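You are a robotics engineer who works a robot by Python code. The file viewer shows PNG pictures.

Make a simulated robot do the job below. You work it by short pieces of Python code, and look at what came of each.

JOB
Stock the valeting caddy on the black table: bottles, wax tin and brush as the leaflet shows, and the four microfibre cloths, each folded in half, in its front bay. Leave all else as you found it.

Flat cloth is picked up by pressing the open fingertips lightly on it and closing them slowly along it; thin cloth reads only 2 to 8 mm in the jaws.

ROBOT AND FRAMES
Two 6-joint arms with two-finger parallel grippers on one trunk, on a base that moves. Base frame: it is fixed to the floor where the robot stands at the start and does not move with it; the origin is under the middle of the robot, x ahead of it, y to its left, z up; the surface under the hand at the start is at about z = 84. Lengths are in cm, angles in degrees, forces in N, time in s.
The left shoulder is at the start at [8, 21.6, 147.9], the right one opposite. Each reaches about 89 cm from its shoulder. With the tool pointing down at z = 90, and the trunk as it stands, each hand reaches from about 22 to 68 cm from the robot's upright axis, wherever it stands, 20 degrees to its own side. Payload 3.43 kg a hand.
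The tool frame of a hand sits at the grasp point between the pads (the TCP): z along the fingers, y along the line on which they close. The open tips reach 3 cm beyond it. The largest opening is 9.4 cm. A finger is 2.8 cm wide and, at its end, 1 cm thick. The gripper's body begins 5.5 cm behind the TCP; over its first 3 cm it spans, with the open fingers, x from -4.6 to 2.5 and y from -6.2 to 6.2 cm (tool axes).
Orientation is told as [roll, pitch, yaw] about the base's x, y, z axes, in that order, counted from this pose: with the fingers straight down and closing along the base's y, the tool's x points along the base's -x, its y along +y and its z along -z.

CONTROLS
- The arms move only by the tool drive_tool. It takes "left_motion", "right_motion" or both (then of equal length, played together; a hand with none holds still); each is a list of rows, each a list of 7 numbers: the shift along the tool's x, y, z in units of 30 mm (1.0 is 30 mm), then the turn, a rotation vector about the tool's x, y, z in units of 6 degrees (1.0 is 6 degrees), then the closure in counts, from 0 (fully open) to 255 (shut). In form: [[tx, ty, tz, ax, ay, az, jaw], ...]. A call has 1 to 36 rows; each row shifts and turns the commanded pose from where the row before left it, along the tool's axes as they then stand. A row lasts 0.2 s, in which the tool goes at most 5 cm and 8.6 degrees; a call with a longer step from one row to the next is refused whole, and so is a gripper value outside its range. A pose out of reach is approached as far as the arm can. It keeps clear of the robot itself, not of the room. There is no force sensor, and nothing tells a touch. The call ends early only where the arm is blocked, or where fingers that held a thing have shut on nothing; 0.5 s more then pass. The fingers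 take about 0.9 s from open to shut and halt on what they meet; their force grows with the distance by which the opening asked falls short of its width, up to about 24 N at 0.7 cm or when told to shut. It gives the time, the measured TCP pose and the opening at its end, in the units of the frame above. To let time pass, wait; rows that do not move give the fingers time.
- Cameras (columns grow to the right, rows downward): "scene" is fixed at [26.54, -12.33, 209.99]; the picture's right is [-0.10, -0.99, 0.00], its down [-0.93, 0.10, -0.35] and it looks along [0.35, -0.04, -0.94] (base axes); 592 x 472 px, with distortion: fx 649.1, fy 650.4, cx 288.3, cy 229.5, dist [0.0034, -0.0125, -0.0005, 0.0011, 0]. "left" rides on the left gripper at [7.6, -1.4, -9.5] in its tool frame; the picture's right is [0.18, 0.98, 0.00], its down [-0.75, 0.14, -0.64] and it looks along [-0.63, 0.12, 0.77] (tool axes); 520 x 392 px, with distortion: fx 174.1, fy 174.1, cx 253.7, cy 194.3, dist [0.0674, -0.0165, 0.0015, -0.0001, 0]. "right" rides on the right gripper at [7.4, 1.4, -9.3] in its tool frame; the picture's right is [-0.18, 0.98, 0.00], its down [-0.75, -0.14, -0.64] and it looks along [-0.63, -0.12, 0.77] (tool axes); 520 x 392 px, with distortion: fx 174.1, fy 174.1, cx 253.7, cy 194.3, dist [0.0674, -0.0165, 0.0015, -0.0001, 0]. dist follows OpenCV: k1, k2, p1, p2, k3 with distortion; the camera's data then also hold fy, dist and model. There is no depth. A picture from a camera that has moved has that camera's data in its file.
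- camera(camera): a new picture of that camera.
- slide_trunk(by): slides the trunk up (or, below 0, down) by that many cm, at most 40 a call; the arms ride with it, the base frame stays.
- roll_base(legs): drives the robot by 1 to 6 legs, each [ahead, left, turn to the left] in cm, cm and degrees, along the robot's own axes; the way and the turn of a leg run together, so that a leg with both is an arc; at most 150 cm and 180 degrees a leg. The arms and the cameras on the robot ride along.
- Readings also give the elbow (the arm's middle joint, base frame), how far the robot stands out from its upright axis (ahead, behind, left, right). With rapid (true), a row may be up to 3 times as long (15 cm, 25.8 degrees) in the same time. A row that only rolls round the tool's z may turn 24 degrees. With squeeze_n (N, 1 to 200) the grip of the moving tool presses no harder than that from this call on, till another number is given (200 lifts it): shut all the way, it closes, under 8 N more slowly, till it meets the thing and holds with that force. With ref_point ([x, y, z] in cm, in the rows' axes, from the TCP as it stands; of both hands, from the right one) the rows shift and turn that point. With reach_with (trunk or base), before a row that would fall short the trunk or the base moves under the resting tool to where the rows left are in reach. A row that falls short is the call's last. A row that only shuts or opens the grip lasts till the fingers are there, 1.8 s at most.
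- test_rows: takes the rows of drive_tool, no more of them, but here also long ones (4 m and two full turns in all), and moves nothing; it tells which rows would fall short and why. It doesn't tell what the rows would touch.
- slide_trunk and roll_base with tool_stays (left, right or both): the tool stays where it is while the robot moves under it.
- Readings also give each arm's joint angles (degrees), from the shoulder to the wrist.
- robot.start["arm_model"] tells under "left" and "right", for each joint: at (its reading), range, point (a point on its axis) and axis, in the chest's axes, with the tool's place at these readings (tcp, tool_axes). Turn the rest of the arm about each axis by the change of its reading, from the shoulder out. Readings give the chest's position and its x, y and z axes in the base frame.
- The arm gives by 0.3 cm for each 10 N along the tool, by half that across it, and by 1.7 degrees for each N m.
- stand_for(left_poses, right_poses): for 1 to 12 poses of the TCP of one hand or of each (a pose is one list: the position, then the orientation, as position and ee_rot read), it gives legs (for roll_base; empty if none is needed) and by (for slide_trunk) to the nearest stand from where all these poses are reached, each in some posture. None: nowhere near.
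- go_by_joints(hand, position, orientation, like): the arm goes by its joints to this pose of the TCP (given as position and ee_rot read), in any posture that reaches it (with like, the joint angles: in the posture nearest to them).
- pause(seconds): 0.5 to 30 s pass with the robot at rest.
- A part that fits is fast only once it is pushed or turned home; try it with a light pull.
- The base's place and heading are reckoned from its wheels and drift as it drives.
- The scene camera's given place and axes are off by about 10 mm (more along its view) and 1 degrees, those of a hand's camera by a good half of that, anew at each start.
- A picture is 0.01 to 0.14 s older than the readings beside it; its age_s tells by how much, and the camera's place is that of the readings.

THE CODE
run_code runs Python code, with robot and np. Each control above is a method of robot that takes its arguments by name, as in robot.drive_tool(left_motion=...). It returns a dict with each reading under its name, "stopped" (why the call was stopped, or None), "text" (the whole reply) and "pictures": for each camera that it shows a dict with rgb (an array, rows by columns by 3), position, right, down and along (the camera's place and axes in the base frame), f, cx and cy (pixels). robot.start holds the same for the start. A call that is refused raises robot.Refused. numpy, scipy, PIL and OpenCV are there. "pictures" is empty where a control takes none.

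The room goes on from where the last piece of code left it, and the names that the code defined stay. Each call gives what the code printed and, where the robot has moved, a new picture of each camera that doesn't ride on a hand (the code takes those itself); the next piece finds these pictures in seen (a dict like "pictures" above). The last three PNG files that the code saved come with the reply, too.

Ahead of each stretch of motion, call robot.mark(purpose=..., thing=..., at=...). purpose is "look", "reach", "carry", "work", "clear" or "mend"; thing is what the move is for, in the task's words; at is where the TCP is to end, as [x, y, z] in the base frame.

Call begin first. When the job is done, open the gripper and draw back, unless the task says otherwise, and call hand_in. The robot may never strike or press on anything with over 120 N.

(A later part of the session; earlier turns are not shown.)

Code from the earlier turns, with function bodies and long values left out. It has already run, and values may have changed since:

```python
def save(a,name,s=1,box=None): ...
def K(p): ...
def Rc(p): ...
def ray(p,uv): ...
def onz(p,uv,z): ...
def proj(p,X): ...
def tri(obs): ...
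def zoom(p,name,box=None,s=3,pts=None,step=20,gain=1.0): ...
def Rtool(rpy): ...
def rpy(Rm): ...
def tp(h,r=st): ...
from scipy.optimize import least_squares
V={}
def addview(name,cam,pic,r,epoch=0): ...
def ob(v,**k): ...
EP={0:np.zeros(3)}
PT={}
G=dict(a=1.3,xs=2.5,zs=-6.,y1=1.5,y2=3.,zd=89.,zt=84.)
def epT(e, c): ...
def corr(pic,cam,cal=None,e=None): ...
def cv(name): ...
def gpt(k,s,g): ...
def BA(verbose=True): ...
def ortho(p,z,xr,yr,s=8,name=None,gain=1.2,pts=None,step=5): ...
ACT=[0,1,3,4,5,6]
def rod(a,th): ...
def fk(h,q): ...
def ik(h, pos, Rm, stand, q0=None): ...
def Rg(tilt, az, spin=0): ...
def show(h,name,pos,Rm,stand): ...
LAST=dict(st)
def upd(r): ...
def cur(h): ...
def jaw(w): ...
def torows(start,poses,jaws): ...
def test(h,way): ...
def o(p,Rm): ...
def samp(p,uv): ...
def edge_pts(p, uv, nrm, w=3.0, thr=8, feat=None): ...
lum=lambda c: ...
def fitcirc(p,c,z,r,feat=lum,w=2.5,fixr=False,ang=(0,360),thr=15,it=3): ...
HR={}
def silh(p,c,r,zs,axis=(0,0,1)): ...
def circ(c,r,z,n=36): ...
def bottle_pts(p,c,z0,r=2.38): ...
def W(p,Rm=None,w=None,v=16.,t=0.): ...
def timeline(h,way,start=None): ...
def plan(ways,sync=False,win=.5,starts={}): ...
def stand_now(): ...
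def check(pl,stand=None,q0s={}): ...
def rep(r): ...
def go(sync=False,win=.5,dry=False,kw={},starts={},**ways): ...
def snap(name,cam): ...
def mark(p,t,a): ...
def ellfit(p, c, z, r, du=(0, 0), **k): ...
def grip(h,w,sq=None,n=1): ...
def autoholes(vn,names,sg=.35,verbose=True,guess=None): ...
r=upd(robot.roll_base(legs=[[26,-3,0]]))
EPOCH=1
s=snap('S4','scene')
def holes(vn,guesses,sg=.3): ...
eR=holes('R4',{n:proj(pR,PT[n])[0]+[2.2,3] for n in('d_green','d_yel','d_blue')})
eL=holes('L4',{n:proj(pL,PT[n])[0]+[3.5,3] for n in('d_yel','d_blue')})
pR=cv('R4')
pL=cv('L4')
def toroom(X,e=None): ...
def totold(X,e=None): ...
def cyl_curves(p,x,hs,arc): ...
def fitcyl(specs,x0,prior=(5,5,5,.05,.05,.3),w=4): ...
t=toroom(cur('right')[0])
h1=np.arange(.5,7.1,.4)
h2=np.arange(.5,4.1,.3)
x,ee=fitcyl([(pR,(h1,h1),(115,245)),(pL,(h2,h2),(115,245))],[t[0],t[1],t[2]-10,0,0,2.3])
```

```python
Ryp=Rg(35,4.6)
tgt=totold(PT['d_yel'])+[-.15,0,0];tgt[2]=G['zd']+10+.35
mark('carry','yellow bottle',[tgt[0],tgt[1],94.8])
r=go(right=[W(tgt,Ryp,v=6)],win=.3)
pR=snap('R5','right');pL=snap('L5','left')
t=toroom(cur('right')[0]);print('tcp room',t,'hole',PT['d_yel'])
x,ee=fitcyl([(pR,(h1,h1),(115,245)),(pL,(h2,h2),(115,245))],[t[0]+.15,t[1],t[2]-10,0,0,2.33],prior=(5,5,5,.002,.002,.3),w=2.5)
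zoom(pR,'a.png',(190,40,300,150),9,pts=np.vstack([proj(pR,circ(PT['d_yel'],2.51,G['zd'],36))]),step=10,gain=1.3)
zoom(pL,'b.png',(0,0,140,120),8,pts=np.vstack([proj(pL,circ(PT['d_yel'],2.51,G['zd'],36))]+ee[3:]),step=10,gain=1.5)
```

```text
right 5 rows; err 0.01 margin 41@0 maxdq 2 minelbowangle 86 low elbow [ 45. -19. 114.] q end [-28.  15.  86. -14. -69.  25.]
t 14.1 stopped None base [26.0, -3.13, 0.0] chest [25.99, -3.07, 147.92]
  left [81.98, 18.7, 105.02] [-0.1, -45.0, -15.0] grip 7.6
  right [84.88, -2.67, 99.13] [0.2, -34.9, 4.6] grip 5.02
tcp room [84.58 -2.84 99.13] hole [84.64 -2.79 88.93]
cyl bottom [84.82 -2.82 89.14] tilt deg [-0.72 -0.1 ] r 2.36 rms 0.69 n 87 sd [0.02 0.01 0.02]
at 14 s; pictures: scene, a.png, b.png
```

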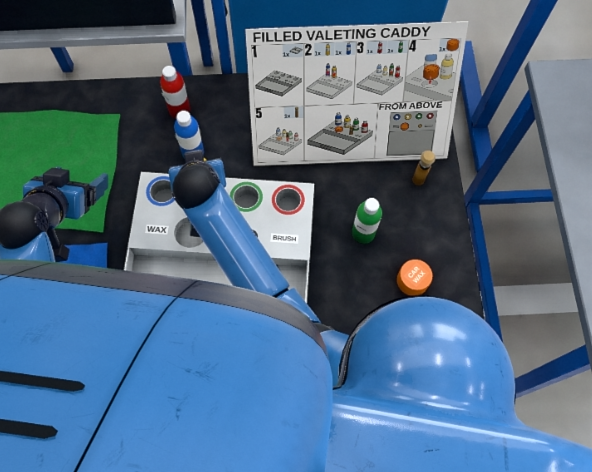

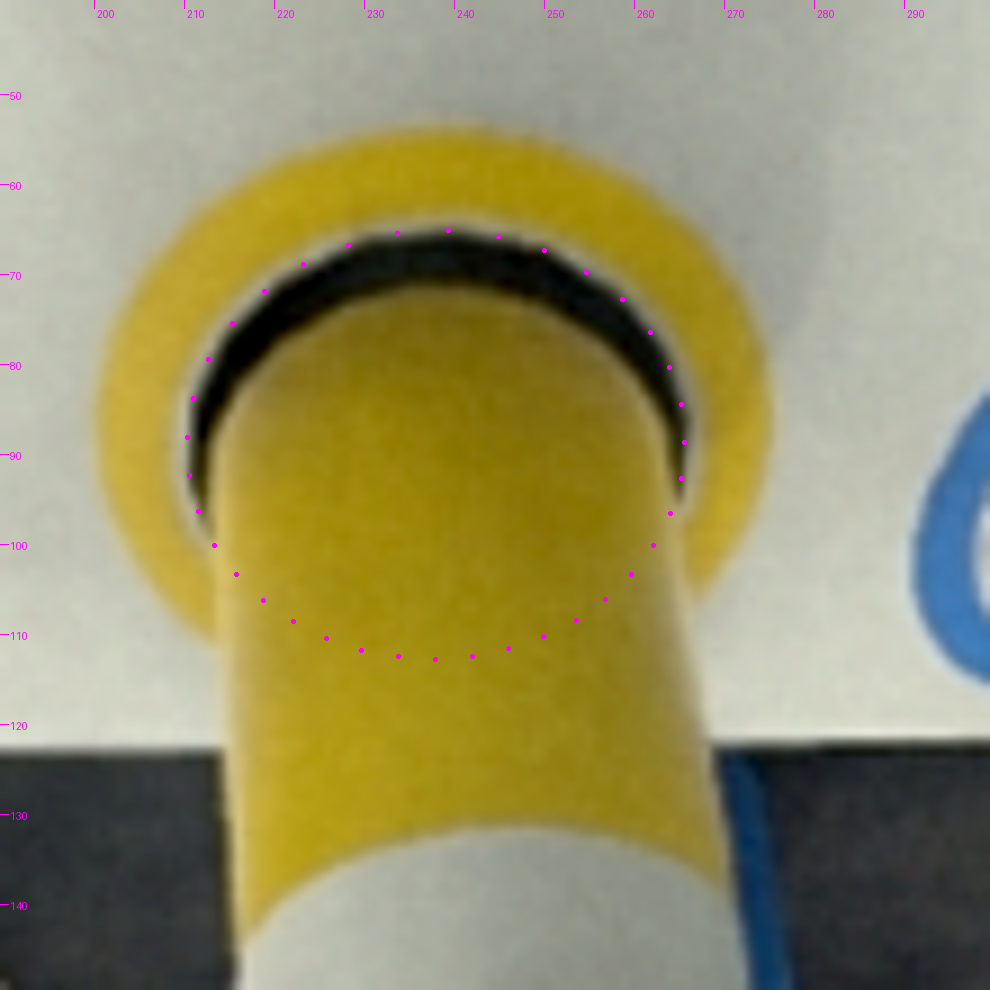

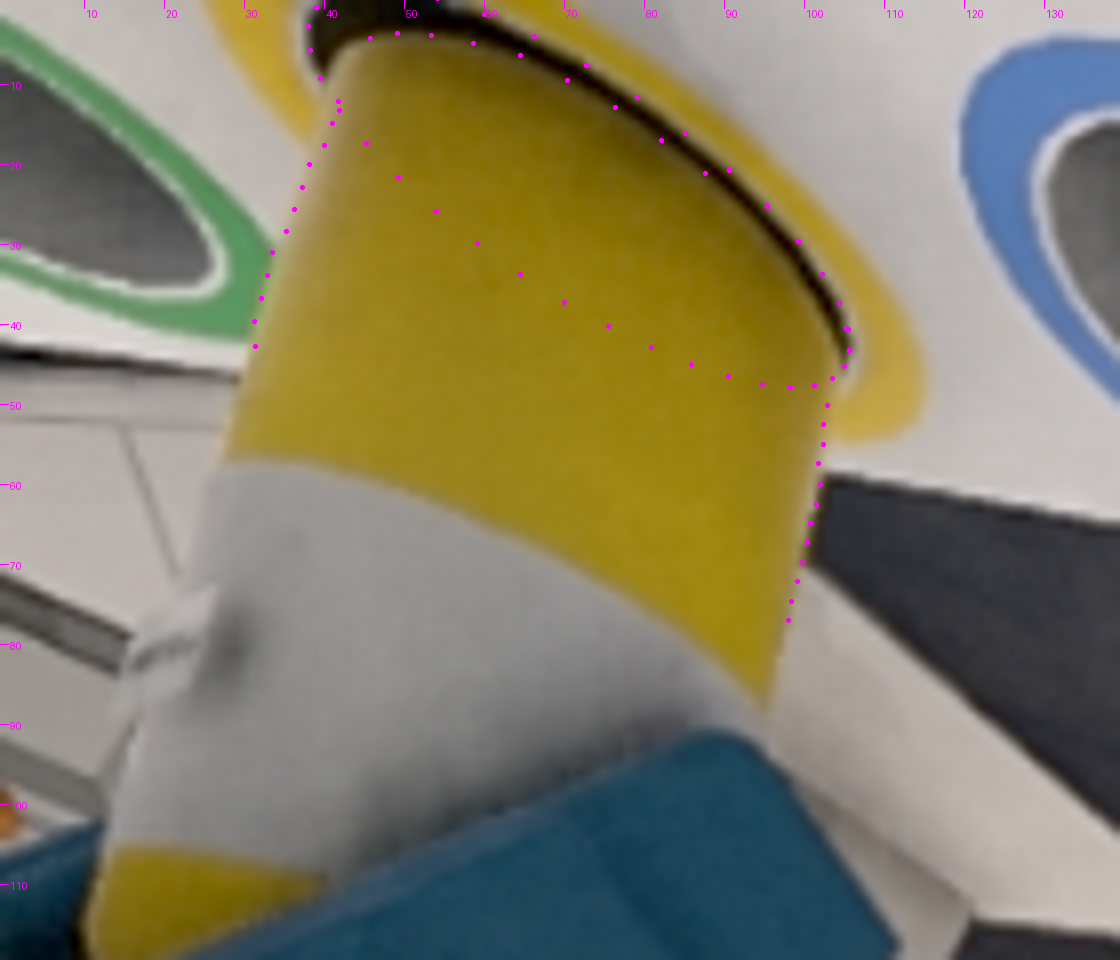

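```python
t,Rm=cur('right');a=t+[-.17,.02,0]
r=go(right=[W(a,Rm,v=3,t=.2),W([a[0],a[1],94.68],v=4.5)],win=.2)
pR=snap('R6','right');pL=snap('L6','left')
zoom(pR,'a.png',(140,30,360,250),4.5,pts=np.vstack([proj(pR,circ(PT['d_yel'],2.51,G['zd'],24))]),step=10,gain=1.3)
zoom(pL,'b.png',(0,0,260,200),4,pts=np.vstack([proj(pL,circ(PT['d_blue'],2.51,G['zd'],24))]),step=10,gain=1.5)
```

```text
right 7 rows; err 0.00 margin 47@0 maxdq 2 minelbowangle 78 low elbow [ 45. -19. 114.] q end [-28.  14.  78. -15. -61.  27.]
t 15.7 stopped None base [26.0, -3.13, 0.0] chest [25.94, -3.08, 147.94]
  left [81.95, 18.7, 105.05] [0.0, -45.0, -15.0] grip 7.6
  right [84.78, -2.57, 95.01] [0.1, -35.0, 4.6] grip 5.02
at 16 s; pictures: scene, a.png, b.png
```

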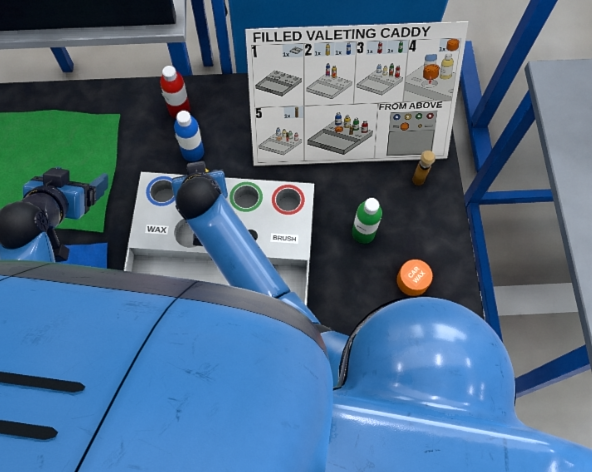

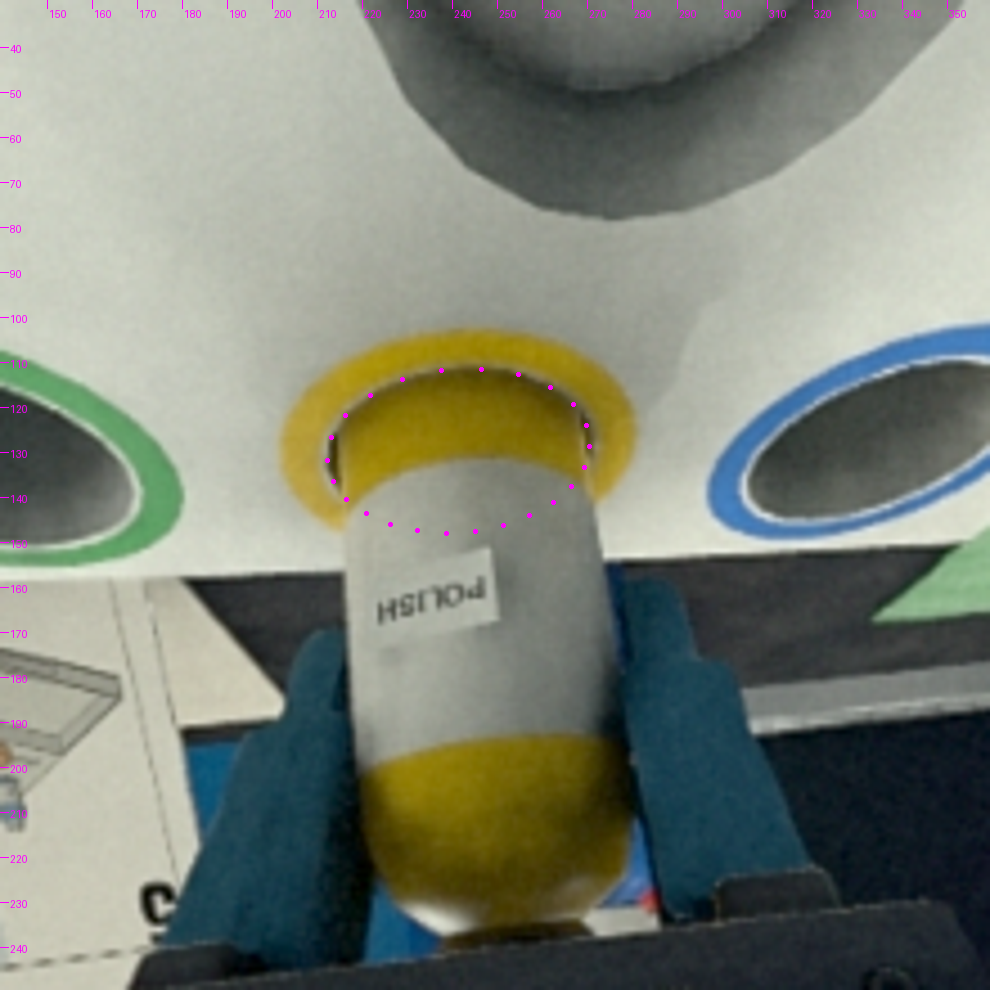

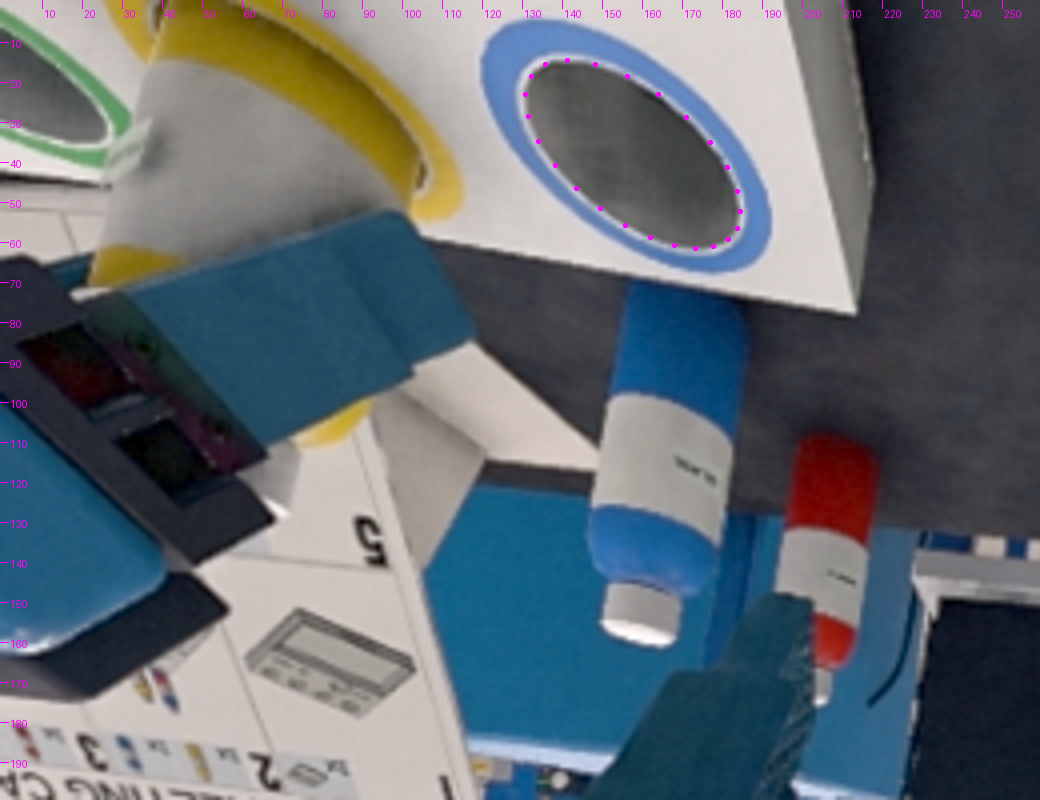

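```python
t,Rm=cur('right')
gg=totold(PT['capgreen']);gg[2]=94.2;Rgr=Rg(35,-18)
gb=totold(PT['capblue']);gb[2]=94.0;Rb=Rg(45,-22)
mark('clear','yellow bottle',t-9*Rm[:,2])
r=grip('right',6.6)
wr=[W(t-9*Rm[:,2],v=14),W(gg-13*Rgr[:,2],Rgr,7.2,v=20),W(gg-7*Rgr[:,2],v=10)]
wl=[W(None,t=1.2),W(gb-11*Rb[:,2]+[0,0,2],Rb,7.2,v=14),W(gb-8*Rb[:,2],v=8)]
print([k['p'] for k in wl],gb,gg)
pl=go(right=wr,left=wl,dry=True)
# clearance of the left hand camera to the yellow bottle at the blue grasp
for k in (0,8): print(gb-k*Rb[:,2]+Rb@np.array([7.6,-1.4,-9.5]))
print(totold(PT['d_yel']))
```

```text
t 16.6 stopped None base [26.0, -3.13, 0.0] chest [25.96, -3.08, 147.92]
  left [81.96, 18.69, 105.03] [0.0, -45.0, -15.0] grip 7.6
  right [84.68, -2.63, 94.72] [0.0, -35.1, 4.6] grip 6.62
[None, array([ 90.23,   2.41, 103.78]), array([92.19,  1.61, 99.66])] [97.44 -0.5  94.  ] [ 74.51 -34.32  94.2 ]
right 18 rows; err 0.01 margin 17@11 maxdq 7 minelbowangle 80 low elbow [ 34. -25. 112.] q end [ 10. -15. 120.  -5. -71.   8.]
left 18 rows; err 0.01 margin 35@0 maxdq 4 minelbowangle 79 low elbow [ 37.  19. 112.] q end [-14.  17.  79.   7. -52. -10.]
every row is in reach
[85.7   2.73 95.34]
[ 80.46   4.85 101.  ]
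[84.95 -2.62 88.93]
at 17 s; pictures: scene
```

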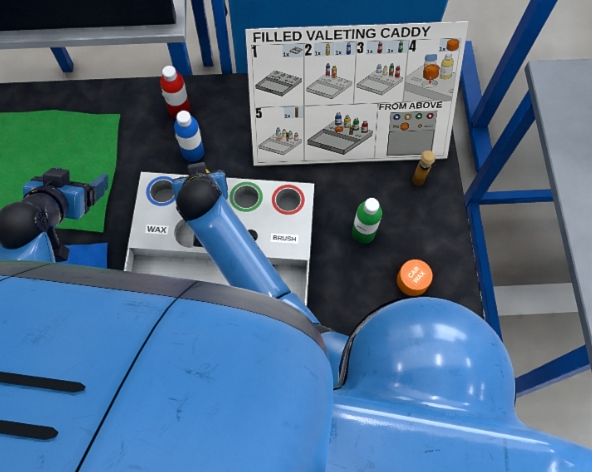

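```python
def boxpts(x,y,z,st_=1.):
    g=[np.linspace(a,b,max(2,int(np.ceil((b-a)/st_))+1)) for a,b in(x,y,z)]
    P=np.stack(np.meshgrid(*g,indexing='ij'),-1);m=np.ones(P.shape[:3],bool);m[1:-1,1:-1,1:-1]=False;return P[m]
def handparts(h,w):
    s=-1 if h=='left' else 1;w=max(w,.4)/2
    fing=np.vstack([boxpts((-1.4,1.4),sorted((k*w,k*(w+1))),(1,3),.5) for k in(1,-1)]+[boxpts((-1.4,1.4),sorted((k*w,k*(w+1.8))),(-5.5,1),.7) for k in(1,-1)])
    body=np.vstack([boxpts((-2.5,2.5),(-6.2,6.2),(-8.5,-5.5)),boxpts((-4.6,-2.5),(-2,2),(-8.5,-5.5)),boxpts((-3.3,3.3),(-5.5,5.5),(-13,-8.5)),boxpts((-4.5,4.5),(-4.5,4.5),(-25,-13),1.5)])
    cam=np.vstack([boxpts((5.5,11),(s*1.4-2.4,s*1.4+2.4),(-13,-8)),boxpts((3,7),(-2,2),(-15,-11))])
    return dict(fing=fing,body=body,cam=cam)
def dcyl(P,c,r,z0,z1):
    a=np.linalg.norm(P[:,:2]-np.array(c[:2]),axis=1)-r;b=np.maximum(P[:,2]-z1,z0-P[:,2])
    return np.minimum(np.maximum(a,b),0)+np.hypot(np.maximum(a,0),np.maximum(b,0))
def dbottle(P,c,z0): return np.minimum.reduce([dcyl(P,c,2.35,z0,z0+11.7),dcyl(P,c,1.9,z0,z0+12.6),dcyl(P,c,1.35,z0,z0+14.55)])
CA=np.degrees(np.arctan2(*(PT['d_blue']-PT['d_red'])[[0,1]]))*-1   # caddy heading
EX=np.array([np.cos(np.radians(CA)),np.sin(np.radians(CA)),0]);EY=np.array([-EX[1],EX[0],0]);CO=(PT['d_nl']+PT['d_nr'])/2*[1,1,0]
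def tocad(P): P=np.atleast_2d(P)-CO;return np.c_[P@EX,P@EY,P[:,2]]
def fromcad(u,v,z): return CO+u*EX+v*EY+[0,0,z]
print('heading',CA,{n:tocad(PT[n])[0] for n in PT if n.startswith('d_')})
def dbox(Q,lo,hi):
    d=np.maximum(np.array(lo)-Q,Q-np.array(hi));return np.minimum(d.max(1),0)+np.linalg.norm(np.maximum(d,0),axis=1)
def dcaddy(P):
    Q=tocad(P);return np.minimum.reduce([dbox(Q,(0,-18,84),(17,18,88.93)),dbox(Q,(-21.6,-18,84),(-21.1,18,88.93)),dbox(Q,(-21.6,17.5,84),(0,18,88.93)),dbox(Q,(-21.6,-18,84),(0,-17.5,88.93)),dbox(Q,(-21.6,-18,84),(0,18,84.7))])
lb=[onz(cv('S0'),u,84.24) for u in((253.3,165),(447,157.5))];lt=tri([(cv('S0'),(245.3,28.7)),(cv('L4'),(122.5,213.5))]);print('leaflet',lb,lt)
def dleaf(P):
    e=(lb[1]-lb[0]);Lw=np.linalg.norm(e);e/=Lw;u=lt[0]-lb[0];u-=e*(u@e);H=np.linalg.norm(u);u/=H;n=np.cross(e,u);D=P-lb[0]
    Q=np.c_[D@e,D@u,D@n];return dbox(Q,(0,0,-15),(Lw,H,0)) if n[0]<0 else dbox(Q,(0,0,0),(Lw,H,15))
ITEM=dict(yellow=(PT['d_yel'],85.),blue=(PT['capblue'],84.24),red=(PT['capred'],84.24),green=(PT['capgreen'],84.24))
OTHER=dict(wax=(PT['waxtop'],3.15,84.24,88.2),brush=(np.array([85.0,-48.0]),1.45,84.24,95.5))
def clear(pl,held={},stand=None,lim=4):
    allp={}
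    for h,(poses,ws) in pl.items():
        best={};q=[LAST[h+'_joint angles'][i] for i in ACT];allp[h]=[]
        for i,((p,Rm),w) in enumerate(zip(poses,ws)):
            parts={k:v@Rm.T+p for k,v in handparts(h,4.7 if h in held and held[h] in ITEM else w).items()}
            s=ik(h,p,Rm,stand or stand_now(),q);q=s['q'];arm=np.linspace(s['elbow'],s['wrist'],12);parts['arm']=arm
            if h in held and held[h] in ITEM: parts['load']=np.vstack([circ(p,2.35,p[2]+dz,16) for dz in(-10,-8,-6,-4,-2,0)])
            Rz,tt=epT(EP[EPOCH],None)
            for k,P in parts.items():
                P=P@Rz.T+tt;m=6 if k=='arm' else 0
                ds={n:dbottle(P,*v).min() for n,v in ITEM.items() if held.get(h)!=n}
                ds.update({n:dcyl(P,*v).min() for n,v in OTHER.items() if held.get(h)!=n});ds['caddy']=dcaddy(P).min();ds['leaflet']=dleaf(P).min();ds['table']=P[:,2].min()-84.24
                for n,d in ds.items():
                    if d-m<best.get((k,n),(99,))[0]: best[(k,n)]=(d-m,i)
            allp[h].append(np.vstack([parts['body'][::3],parts['cam'][::3],parts['fing'][::5]]))
        print(h,'near:',', '.join(f'{k[0]}-{k[1]} {v[0]:.1f}@{v[1]}' for k,v in sorted(best.items(),key=lambda a:a[1][0]) if v[0]<lim))
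    if len(pl)==2:
        from scipy.spatial import cKDTree
        d=[cKDTree(a).query(b)[0].min() for a,b in zip(allp['left'],allp['right'])];print('hands %.1f@%d'%(min(d),np.argmin(d)))
Rb=Rg(42,-42)
wl=[W(None,t=1.0),W(gb-9*Rb[:,2]+[0,0,2.5],Rb,7.2,v=14),W(gb-6*Rb[:,2]+[0,0,1.5],v=8)]
pl=plan(dict(right=wr+[W(gg)],left=wl+[W(gb)]));check(pl);clear(pl)
```

```text
heading -10.674822626502332 {'d_blue': array([12.75, 12.86, 88.93]), 'd_brush': array([ 4.29, -5.99, 88.94]), 'd_fl': array([16.68, 17.92, 88.92]), 'd_fr': array([ 16.86, -17.94,  88.93]), 'd_frontl': array([-21.64,  17.89,  88.92]), 'd_frontr': array([-21.46, -17.9 ,  88.92]), 'd_green': array([12.75, -4.31, 88.93]), 'd_nl': array([-0.04, 17.54, 88.92]), 'd_nr': array([  0.04, -17.54,  88.92]), 'd_red': array([ 12.75, -12.88,  88.93]), 'd_wax': array([ 4.26,  5.98, 88.93]), 'd_yel': array([12.76,  4.28, 88.93])}
leaflet [array([ 92.45, -13.46,  84.24]), array([ 89.57, -55.43,  84.24])] (array([107.27, -14.66, 110.18]), [array([0.9, 0.9]), array([1. , 0.5])])
right 19 rows; err 0.01 margin 17@11 maxdq 7 minelbowangle 80 low elbow [ 34. -25. 112.] q end [ 11.  -9. 104.  -4. -61.   7.]
left 19 rows; err 0.01 margin 35@0 maxdq 10 minelbowangle 39 low elbow [ 37.  19. 112.] q end [-10.  36.  39.  31. -42. -49.]
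right near: fing-yellow 0.9@1, body-green 1.0@18, fing-green 1.3@18, body-yellow 1.6@0, fing-caddy 3.1@0
left near: body-blue 1.1@18, fing-blue 1.3@17, body-yellow 1.8@18, fing-yellow 3.1@17, fing-red 3.3@18, cam-caddy 3.7@18, cam-yellow 4.0@18
hands 9.8@1
at 17 s; pictures: none, as the robot has not moved
```

```python
mark('reach','blue bottle (left hand) and green bottle (right hand)',gb)
r=go(right=wr,left=wl)
pR=snap('R7','right');pL=snap('L7','left');s=snap('S7','scene')
zoom(pR,'a.png',(60,0,460,260),3,pts=np.vstack([bottle_pts(pR,PT['capgreen'],84.24,2.35)]+[proj(pR,circ(PT[n],HR[n],G['zd'],16)) for n in ('d_red','d_green')]),gain=1.3)
zoom(pL,'b.png',(60,0,460,260),3,pts=np.vstack([bottle_pts(pL,PT['capblue'],84.24,2.35),bottle_pts(pL,PT['capred'],84.24,2.35)]),gain=1.4)
```

```text
right 17 rows; err 0.01 margin 17@11 maxdq 7 minelbowangle 80 low elbow [ 34. -25. 112.] q end [ 10. -15. 120.  -5. -71.   8.]
left 17 rows; err 0.01 margin 35@0 maxdq 6 minelbowangle 69 low elbow [ 37.  19. 112.] q end [ -8.  25.  69.  26. -60. -40.]
t 20.3 stopped None base [26.0, -3.13, 0.0] chest [25.94, -3.08, 147.92]
  left [94.39, 2.17, 99.98] [0.0, -42.1, -41.9] grip 7.3
  right [70.69, -33.06, 99.95] [-0.2, -35.0, -17.9] grip 7.22
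at 20 s; pictures: scene, a.png, b.png
```

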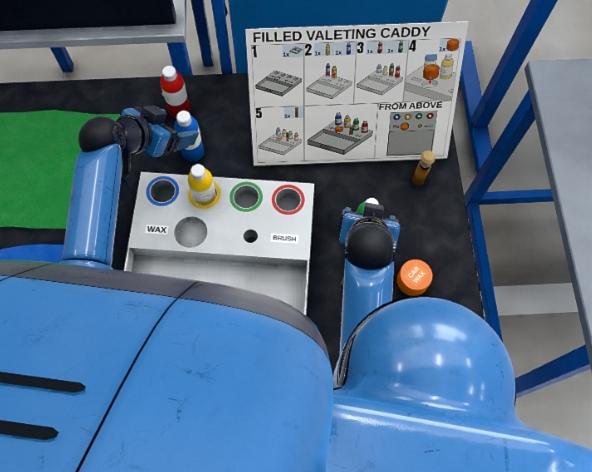

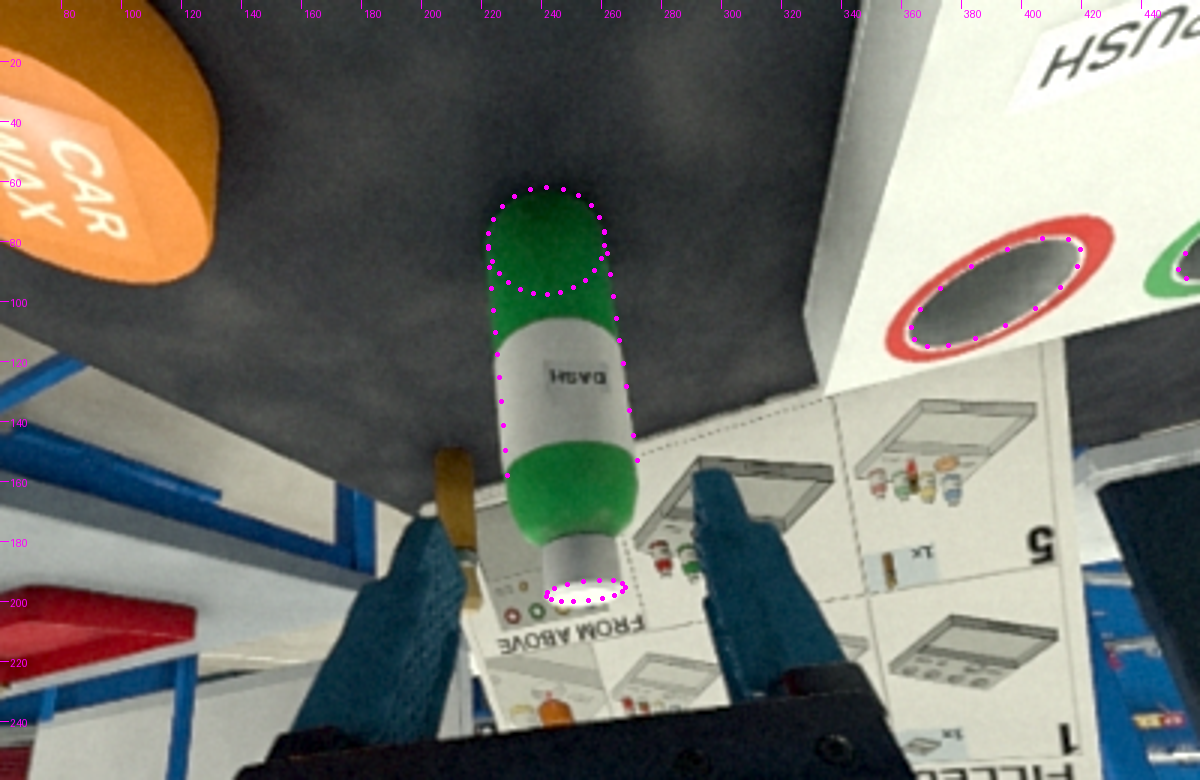

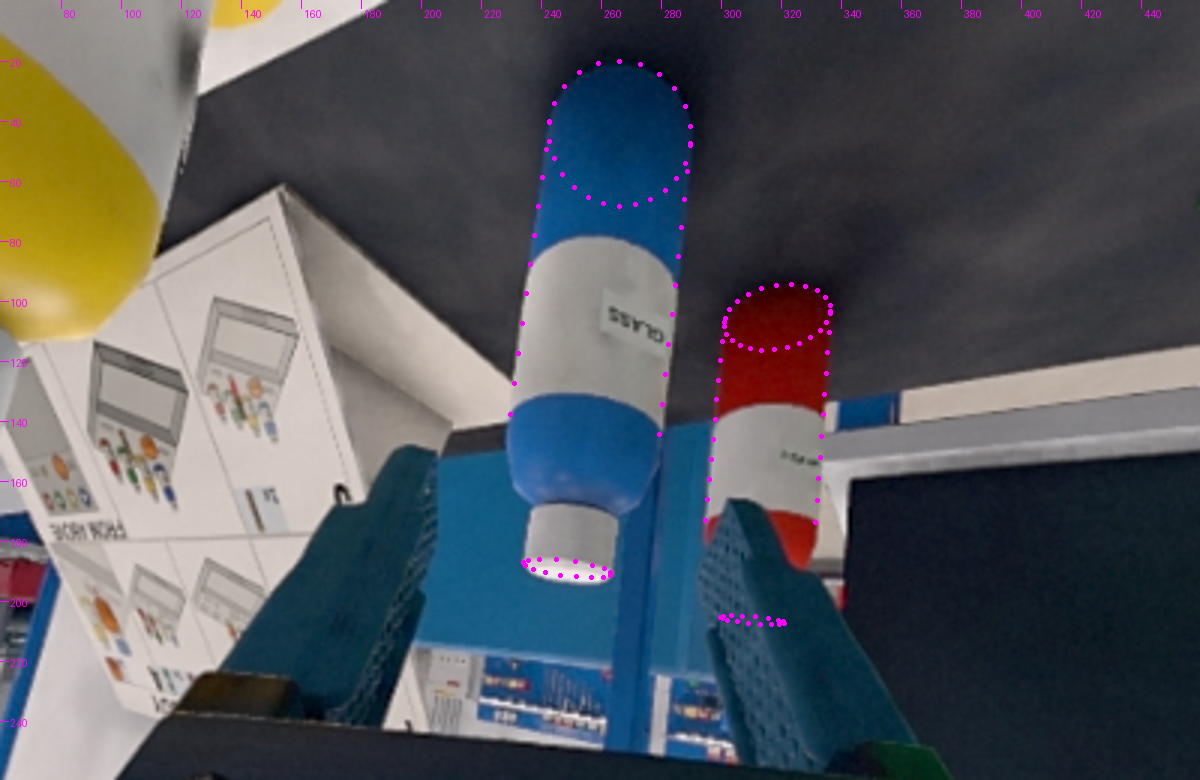

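```python
ob('L7',capblue=(249.3,189.9,.4));ob('R7',capgreen=(254.6,197.3,.4),d_fr=(333.3,131,.6));autoholes('R7',['d_red'],.3)
BA(False);print(PT['capblue'],PT['capgreen'],EP)
s=cv('S7')
for z in(99.3,99.6):
    f=fitcirc(s,PT['d_yel'],z,1.35,feat=lambda c:-c.min(-1),thr=10);print(z,f['c']-PT['d_yel'][:2],f['r'],f['n'])
gg=totold(PT['capgreen']);gg[2]=94.2
gb=totold(PT['capblue']);gb[2]=94.2
r=go(right=[W(gg,Rgr,6.4,v=9)],left=[W(gb-2*Rb[:,2],Rb,6.8,v=9),W(gb,w=6.4,v=8)],win=.4)
r=grip(['left','right'],0,16)
pR=snap('R8','right');pL=snap('L8','left')
OFF={}
for h,n in(('left','capblue'),('right','capgreen')):
    t,Rm=cur(h);print(h,toroom(t)-PT[n])
zoom(pR,'a.png',(160,30,340,250),4,pts=bottle_pts(pR,PT['capgreen'],84.24,2.35),gain=1.4)
zoom(pL,'b.png',(160,10,340,250),4,pts=bottle_pts(pL,PT['capblue'],84.24,2.35),gain=1.5)
```

```text
R7 d_red d [ 0.01 -0.06] r 2.46 n 72 duv [-0.7   0.29]
[97.19 -0.59 98.77] [ 74.29 -34.51  98.78] {0: array([0., 0., 0.]), 1: array([-0.31, -0.15,  0.06])}
99.3 [0.06 0.04] 1.321 62
99.6 [-0.09  0.01] 1.317 62
right 7 rows; err 0.00 margin 28@0 maxdq 4 minelbowangle 104 low elbow [ 32. -24. 112.] q end [ 11.  -9. 104.  -4. -61.   7.]
left 7 rows; err 0.01 margin 38@6 maxdq 7 minelbowangle 40 low elbow [ 53.  16. 117.] q end [-10.  36.  40.  31. -43. -48.]
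t 22.1 stopped None base [26.0, -3.13, 0.1] chest [25.93, -3.08, 147.92]
  left [97.44, -0.48, 94.17] [-0.1, -42.2, -41.8] grip 6.4
  right [74.56, -34.38, 94.26] [0.3, -34.8, -18.2] grip 6.42
t 23.4 stopped None base [26.0, -3.13, 0.0] chest [25.94, -3.1, 147.92]
  left [97.49, -0.5, 94.23] [0.0, -42.2, -42.4] grip 4.92
  right [74.52, -34.41, 94.2] [0.5, -35.2, -18.3] grip 4.9
left [ 0.01 -0.03 -4.54]
right [-0.03 -0.04 -4.58]
at 23 s; pictures: scene, a.png, b.png
```

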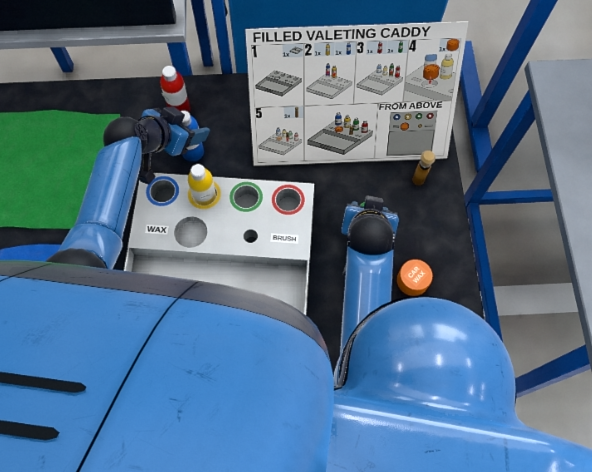

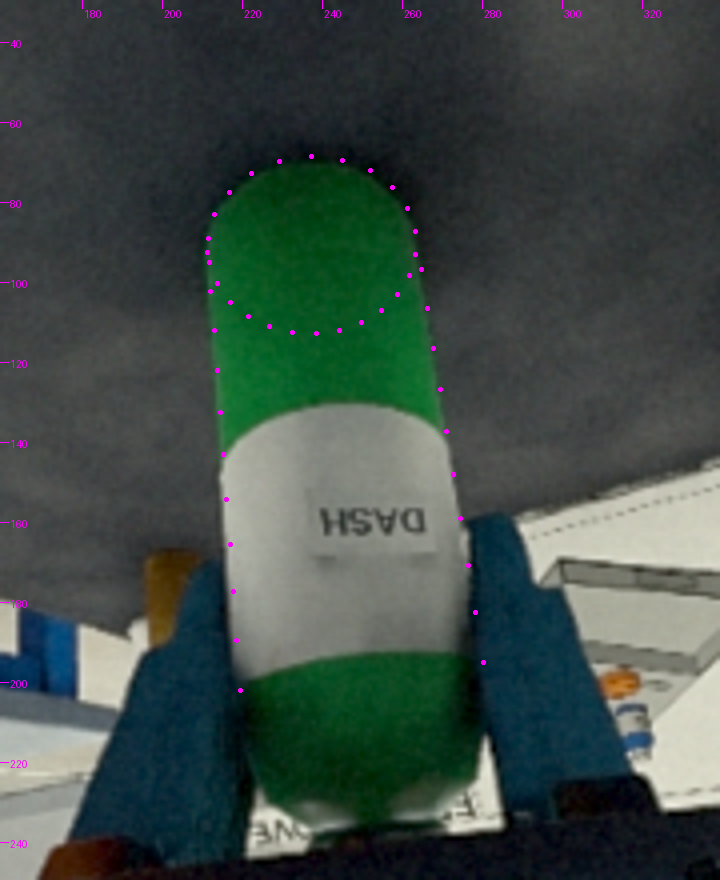

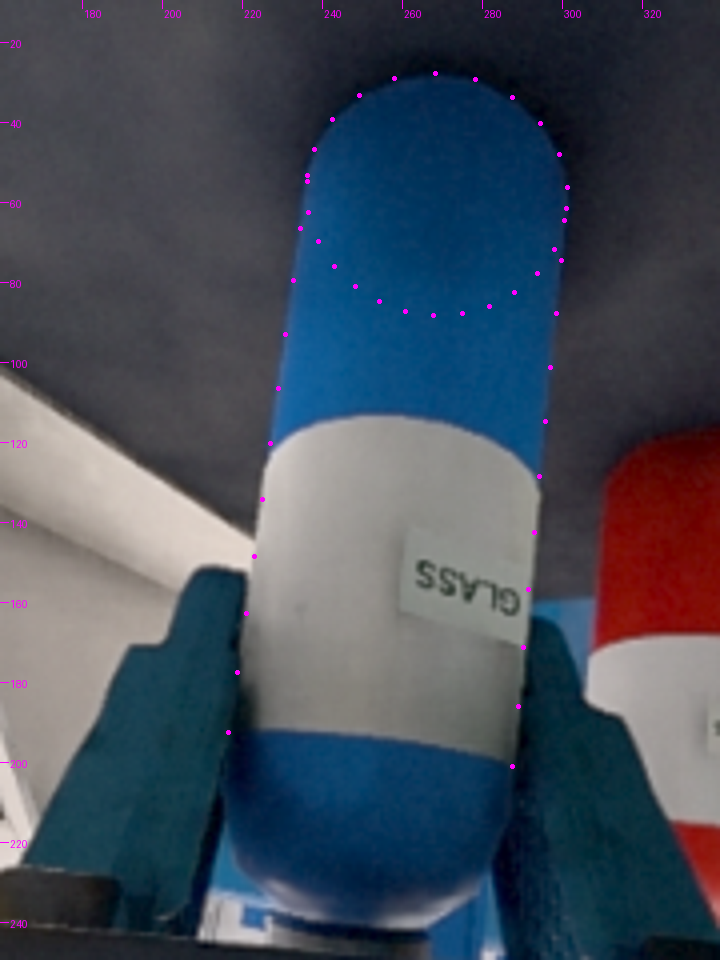

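```python
Rbp=Rg(42.2,-10)
hb=totold(PT['d_blue']);hb[2]=G['zd']+10+.4
wl=[W(gb+[-.3,.3,7.5],v=13),W(hb+[0,0,2.6],Rbp,v=14),W(hb,v=6)]
pl=plan(dict(left=wl));check(pl);clear(pl,{'left':'blue'})
mark('carry','blue bottle',[hb[0],hb[1],94.9])
r=go(left=wl)
pL=snap('L9','left')
def rimcheck(h,p,hole,r=2.33,drop=10,hs=(h1,h1)):
    t=toroom(cur(h)[0])
    x,ee=fitcyl([(p,hs,(115,245))],[t[0],t[1],t[2]-drop,0,0,r],prior=(5,5,.02,.004,.002,.1),w=3)
    a0=np.degrees(np.arctan2(*(p['position']-PT[hole])[[1,0]]))
    f=fitcirc(p,PT[hole],G['zd'],HR[hole],fixr=True,ang=(a0-90,a0+90),w=2)
    print('hole seen',f['c'],'model',PT[hole][:2],'n',f['n'],' foot - hole',x[:2]-f['c'],'foot - tcp',x[:3]-t)
    u=proj(p,PT[hole])[0].astype(int)
    zoom(p,'a.png',(max(0,u[0]-60),max(0,u[1]-60),u[0]+60,u[1]+60),8,pts=np.vstack(ee+[f['e'][::4]]),step=10,gain=1.4)
    return x[:2]-f['c']
d=rimcheck('left',pL,'d_blue')
```

```text
left 13 rows; err 0.01 margin 40@0 maxdq 10 minelbowangle 42 low elbow [ 42.  16. 112.] q end [-14.   8.  93.  -4. -58.   5.]
left near: load-caddy 0.4@12, load-table 0.6@0, body-yellow 2.2@0, fing-yellow 2.3@12, load-yellow 3.5@7
left 13 rows; err 0.01 margin 40@0 maxdq 10 minelbowangle 42 low elbow [ 42.  16. 112.] q end [-14.   8.  93.  -4. -58.   5.]
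t 26.7 stopped None base [26.0, -3.13, 0.1] chest [26.01, -3.09, 147.92]
  left [86.48, 5.78, 99.34] [0.2, -42.0, -9.9] grip 4.92
  right [74.62, -34.33, 94.18] [0.3, -34.9, -18.2] grip 4.88
cyl bottom [86.16  5.66 89.34] tilt deg [-0.21 -0.05] r 2.37 rms 0.36 n 52 sd [0.03 0.01 0.02]
hole seen [86.23  5.69] model [86.27  5.69] n 72  foot - hole [-0.07 -0.03] foot - tcp [ -0.02   0.01 -10.  ]
at 27 s; pictures: scene, a.png
```

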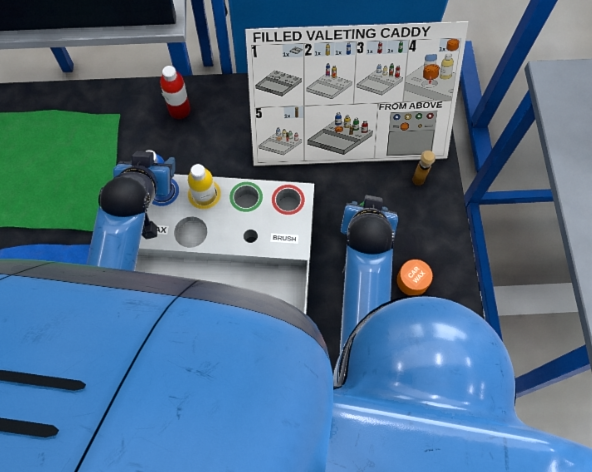

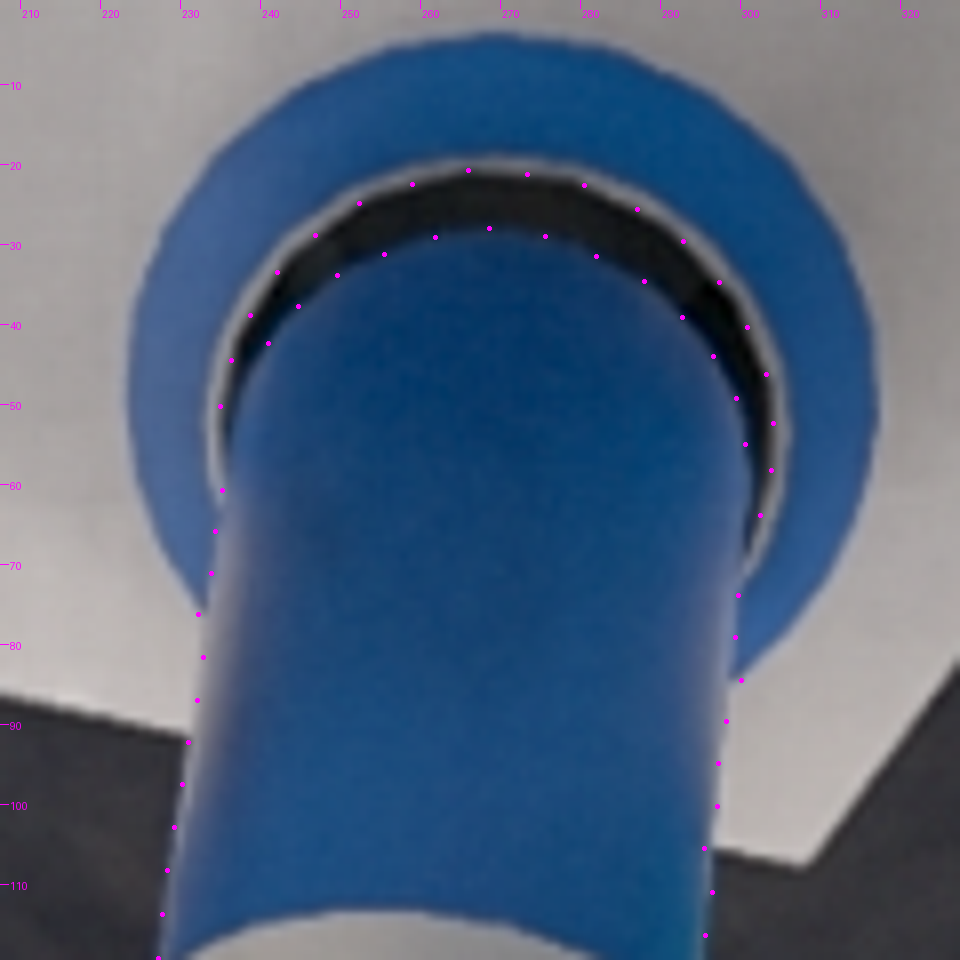

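```python
def insert(h,d,z,v=4.5):
    t,Rm=cur(h);a=t-[d[0],d[1],0]
    way=([W(a,Rm,v=3,t=.2)] if np.hypot(*d[:2])>.09 else [])+[W([a[0],a[1],z],v=v)]
    return go(win=.2,**{h:way})
r=insert('left',d,94.8)
if r['left_position'][2]<95.15:
    t,Rm=cur('left');mark('clear','blue bottle',t-7*Rm[:,2]);r=grip('left',6.6)
    ITEM['blue']=(PT['d_blue'],84.9);ITEM['yellow']=(PT['d_yel'],84.9)
    gr=totold(PT['capred']);gr[2]=94.2;Rr_=Rg(50,-16)
    t,Rm=cur('left')
    wl=[W(t-4*Rm[:,2]+[0,0,3],v=12),W([t[0]-1,t[1],108],v=16),W(gr+[0,0,13],Rr_,7.4,v=18)]
    hg=totold(PT['d_green']);hg[2]=G['zd']+10+.4;Rgp=Rg(35,-6)
    wr=[W(None,t=.6),W(gg+[0,0,7.5],v=13),W(hg+[0,0,2.6],Rgp,v=16),W(hg,v=6)]
    pl=plan(dict(left=wl,right=wr));check(pl);clear(pl,{'right':'green'})
    s_=stand_now();s2=(s_[0],s_[1],s_[2],s_[3]-13)
    pl2={'left':([(gr,Rr_)],[7.4])};check(pl2,s2);clear(pl2,stand=s2)
```

```text
left 7 rows; err 0.01 margin 55@0 maxdq 2 minelbowangle 85 low elbow [ 42.  16. 112.] q end [-15.   8.  85.  -5. -50.   7.]
t 28.3 stopped None base [26.0, -3.13, 0.1] chest [25.93, -3.1, 147.93]
  left [86.52, 5.82, 95.03] [0.1, -42.2, -9.9] grip 4.92
  right [74.58, -34.33, 94.21] [0.4, -35.0, -18.2] grip 4.88
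t 29.1 stopped None base [26.0, -3.13, 0.0] chest [26.03, -3.1, 147.92]
  left [86.58, 5.79, 94.73] [0.2, -42.1, -9.9] grip 6.62
  right [74.61, -34.34, 94.19] [0.3, -34.8, -18.2] grip 4.88
left 19 rows; err 0.01 margin 38@13 maxdq 12 minelbowangle 40 low elbow [ 40.  17. 112.] q end [-11.  47.  40.   6. -37.  -7.]
right 19 rows; err 0.01 margin 31@7 maxdq 5 minelbowangle 95 low elbow [ 34. -25. 112.] q end [-22.   8.  95. -16. -72.  28.]
left near: fing-blue 0.9@0, fing-yellow 1.1@1, body-blue 1.7@0, body-yellow 2.3@0, fing-caddy 3.1@0
right near: load-table -0.0@0, load-caddy 0.4@18, fing-yellow 2.5@18, load-yellow 4.0@16
hands 12.3@15
left 1 rows; err 0.00 margin 38@0 maxdq 0 minelbowangle 40 low elbow [ 63.  13. 113.] q end [-11.  47.  40.   6. -37.  -7.]
left near: fing-red 1.3@0, body-red 1.5@0, cam-blue 2.8@0, arm-blue 2.9@0
at 29 s; pictures: scene
```

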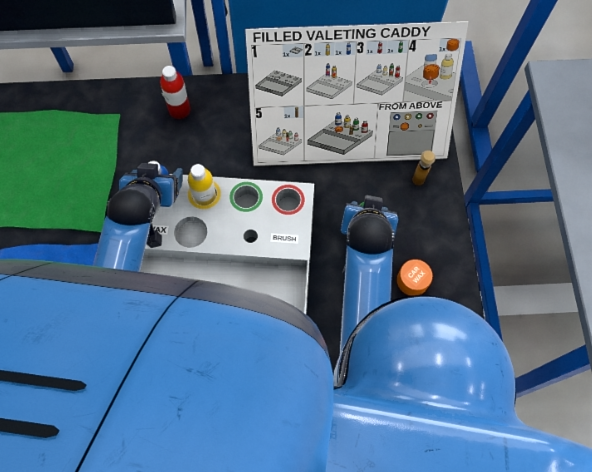

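```python
mark('carry','green bottle (right hand); left hand on its way to the red bottle',[hg[0],hg[1],94.9])
r=go(left=wl,right=wr)
pR=snap('R10','right');pL=snap('L10','left')
d=rimcheck('right',pR,'d_green')
zoom(pL,'b.png',(100,0,420,240),3.5,pts=bottle_pts(pL,PT['capred'],84.24,2.35),gain=1.5)
```

```text
left 19 rows; err 0.01 margin 38@13 maxdq 12 minelbowangle 40 low elbow [ 40.  17. 112.] q end [-11.  47.  40.   6. -37.  -7.]
right 19 rows; err 0.01 margin 31@7 maxdq 5 minelbowangle 95 low elbow [ 34. -25. 112.] q end [-22.   8.  95. -16. -72.  28.]
t 33.0 stopped None base [26.0, -3.13, 0.0] chest [25.98, -3.09, 147.92]
  left [108.43, 1.91, 107.26] [0.0, -49.7, -16.0] grip 7.4
  right [83.35, -11.01, 99.3] [-0.4, -34.9, -5.6] grip 4.88
cyl bottom [ 83.16 -11.27  89.3 ] tilt deg [0.05 0.45] r 2.37 rms 0.55 n 52 sd [0.03 0.02 0.02]
hole seen [ 83.11 -11.2 ] model [ 83.1 -11.2] n 72  foot - hole [ 0.05 -0.07] foot - tcp [  0.09  -0.13 -10.  ]
at 33 s; pictures: scene, a.png, b.png
```

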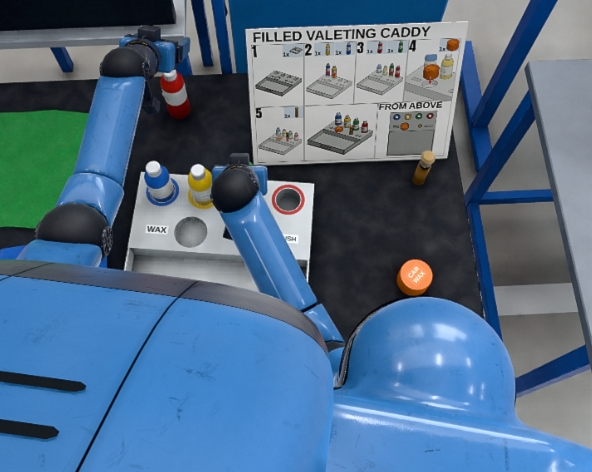

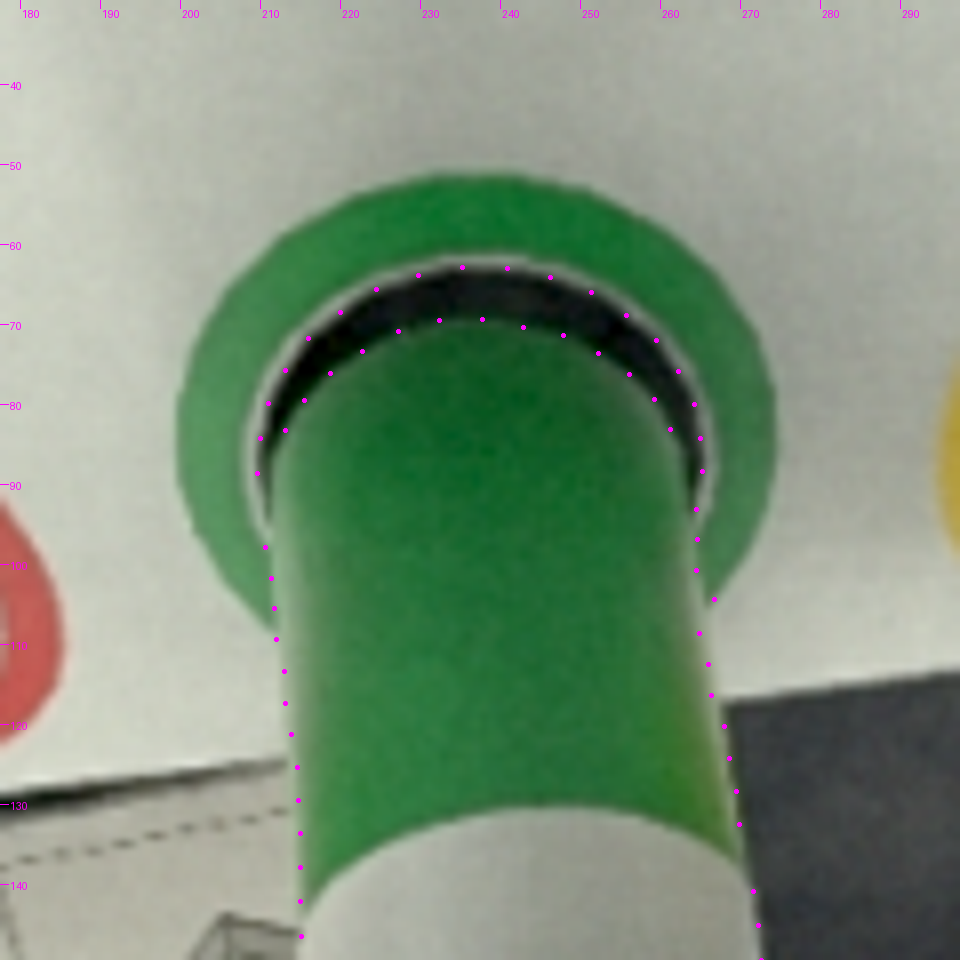

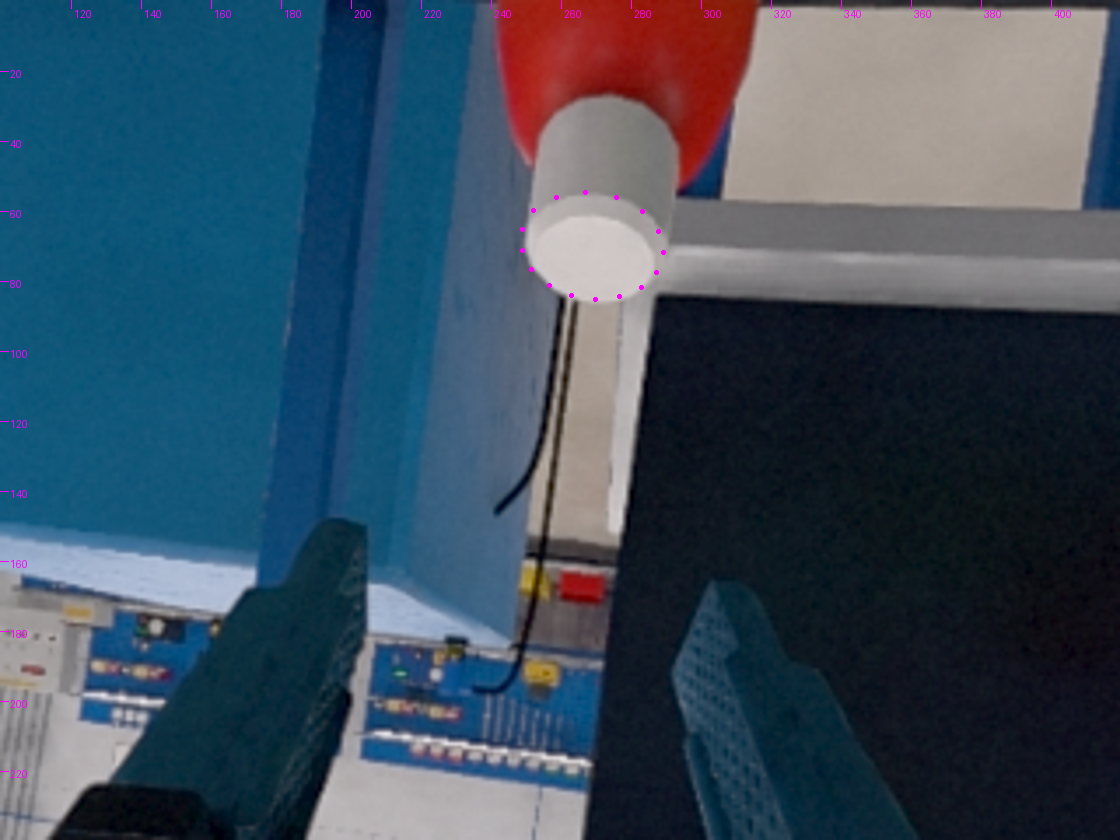

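```python
r=insert('right',d,94.8)
if r['right_position'][2]<95.15:
    t,Rm=cur('right');mark('clear','green bottle',t-9*Rm[:,2]);r=grip('right',6.3)
    ITEM['green']=(PT['d_green'],84.9)
pR=snap('R11','right')
p=cv('R6');zoom(p,'a.png',(190,0,380,100),6,pts=np.vstack([proj(p,circ(PT['d_wax'],3.32,z,48)) for z in(88.93,86.93,85.93)]),step=10,gain=1.2)
p=cv('R0');zoom(p,'b.png',(385,185,450,230),16,pts=np.vstack([proj(p,circ(PT['d_wax'],3.32,z,36)) for z in(88.93,86.93,85.93)]),step=10,gain=1.0)
zoom(pR,'c.png',(100,0,520,250),3,pts=np.vstack([proj(pR,circ(PT['d_wax'],3.32,z,36)) for z in(88.93,86.93)]),gain=1.0)
```

```text
right 7 rows; err 0.00 margin 44@0 maxdq 2 minelbowangle 87 low elbow [ 42. -21. 113.] q end [-22.   8.  87. -17. -64.  31.]
t 34.7 stopped None base [26.0, -3.13, 0.0] chest [25.91, -3.09, 147.93]
  left [108.38, 1.91, 107.29] [0.0, -49.8, -16.0] grip 7.4
  right [83.33, -10.97, 94.99] [-0.2, -35.2, -5.8] grip 4.88
t 35.5 stopped None base [26.0, -3.13, 0.1] chest [26.02, -3.06, 147.92]
  left [108.45, 1.95, 107.23] [0.0, -49.7, -16.0] grip 7.4
  right [83.3, -10.95, 94.72] [-0.2, -35.2, -5.8] grip 6.28
at 36 s; pictures: scene, a.png, b.png, c.png
```

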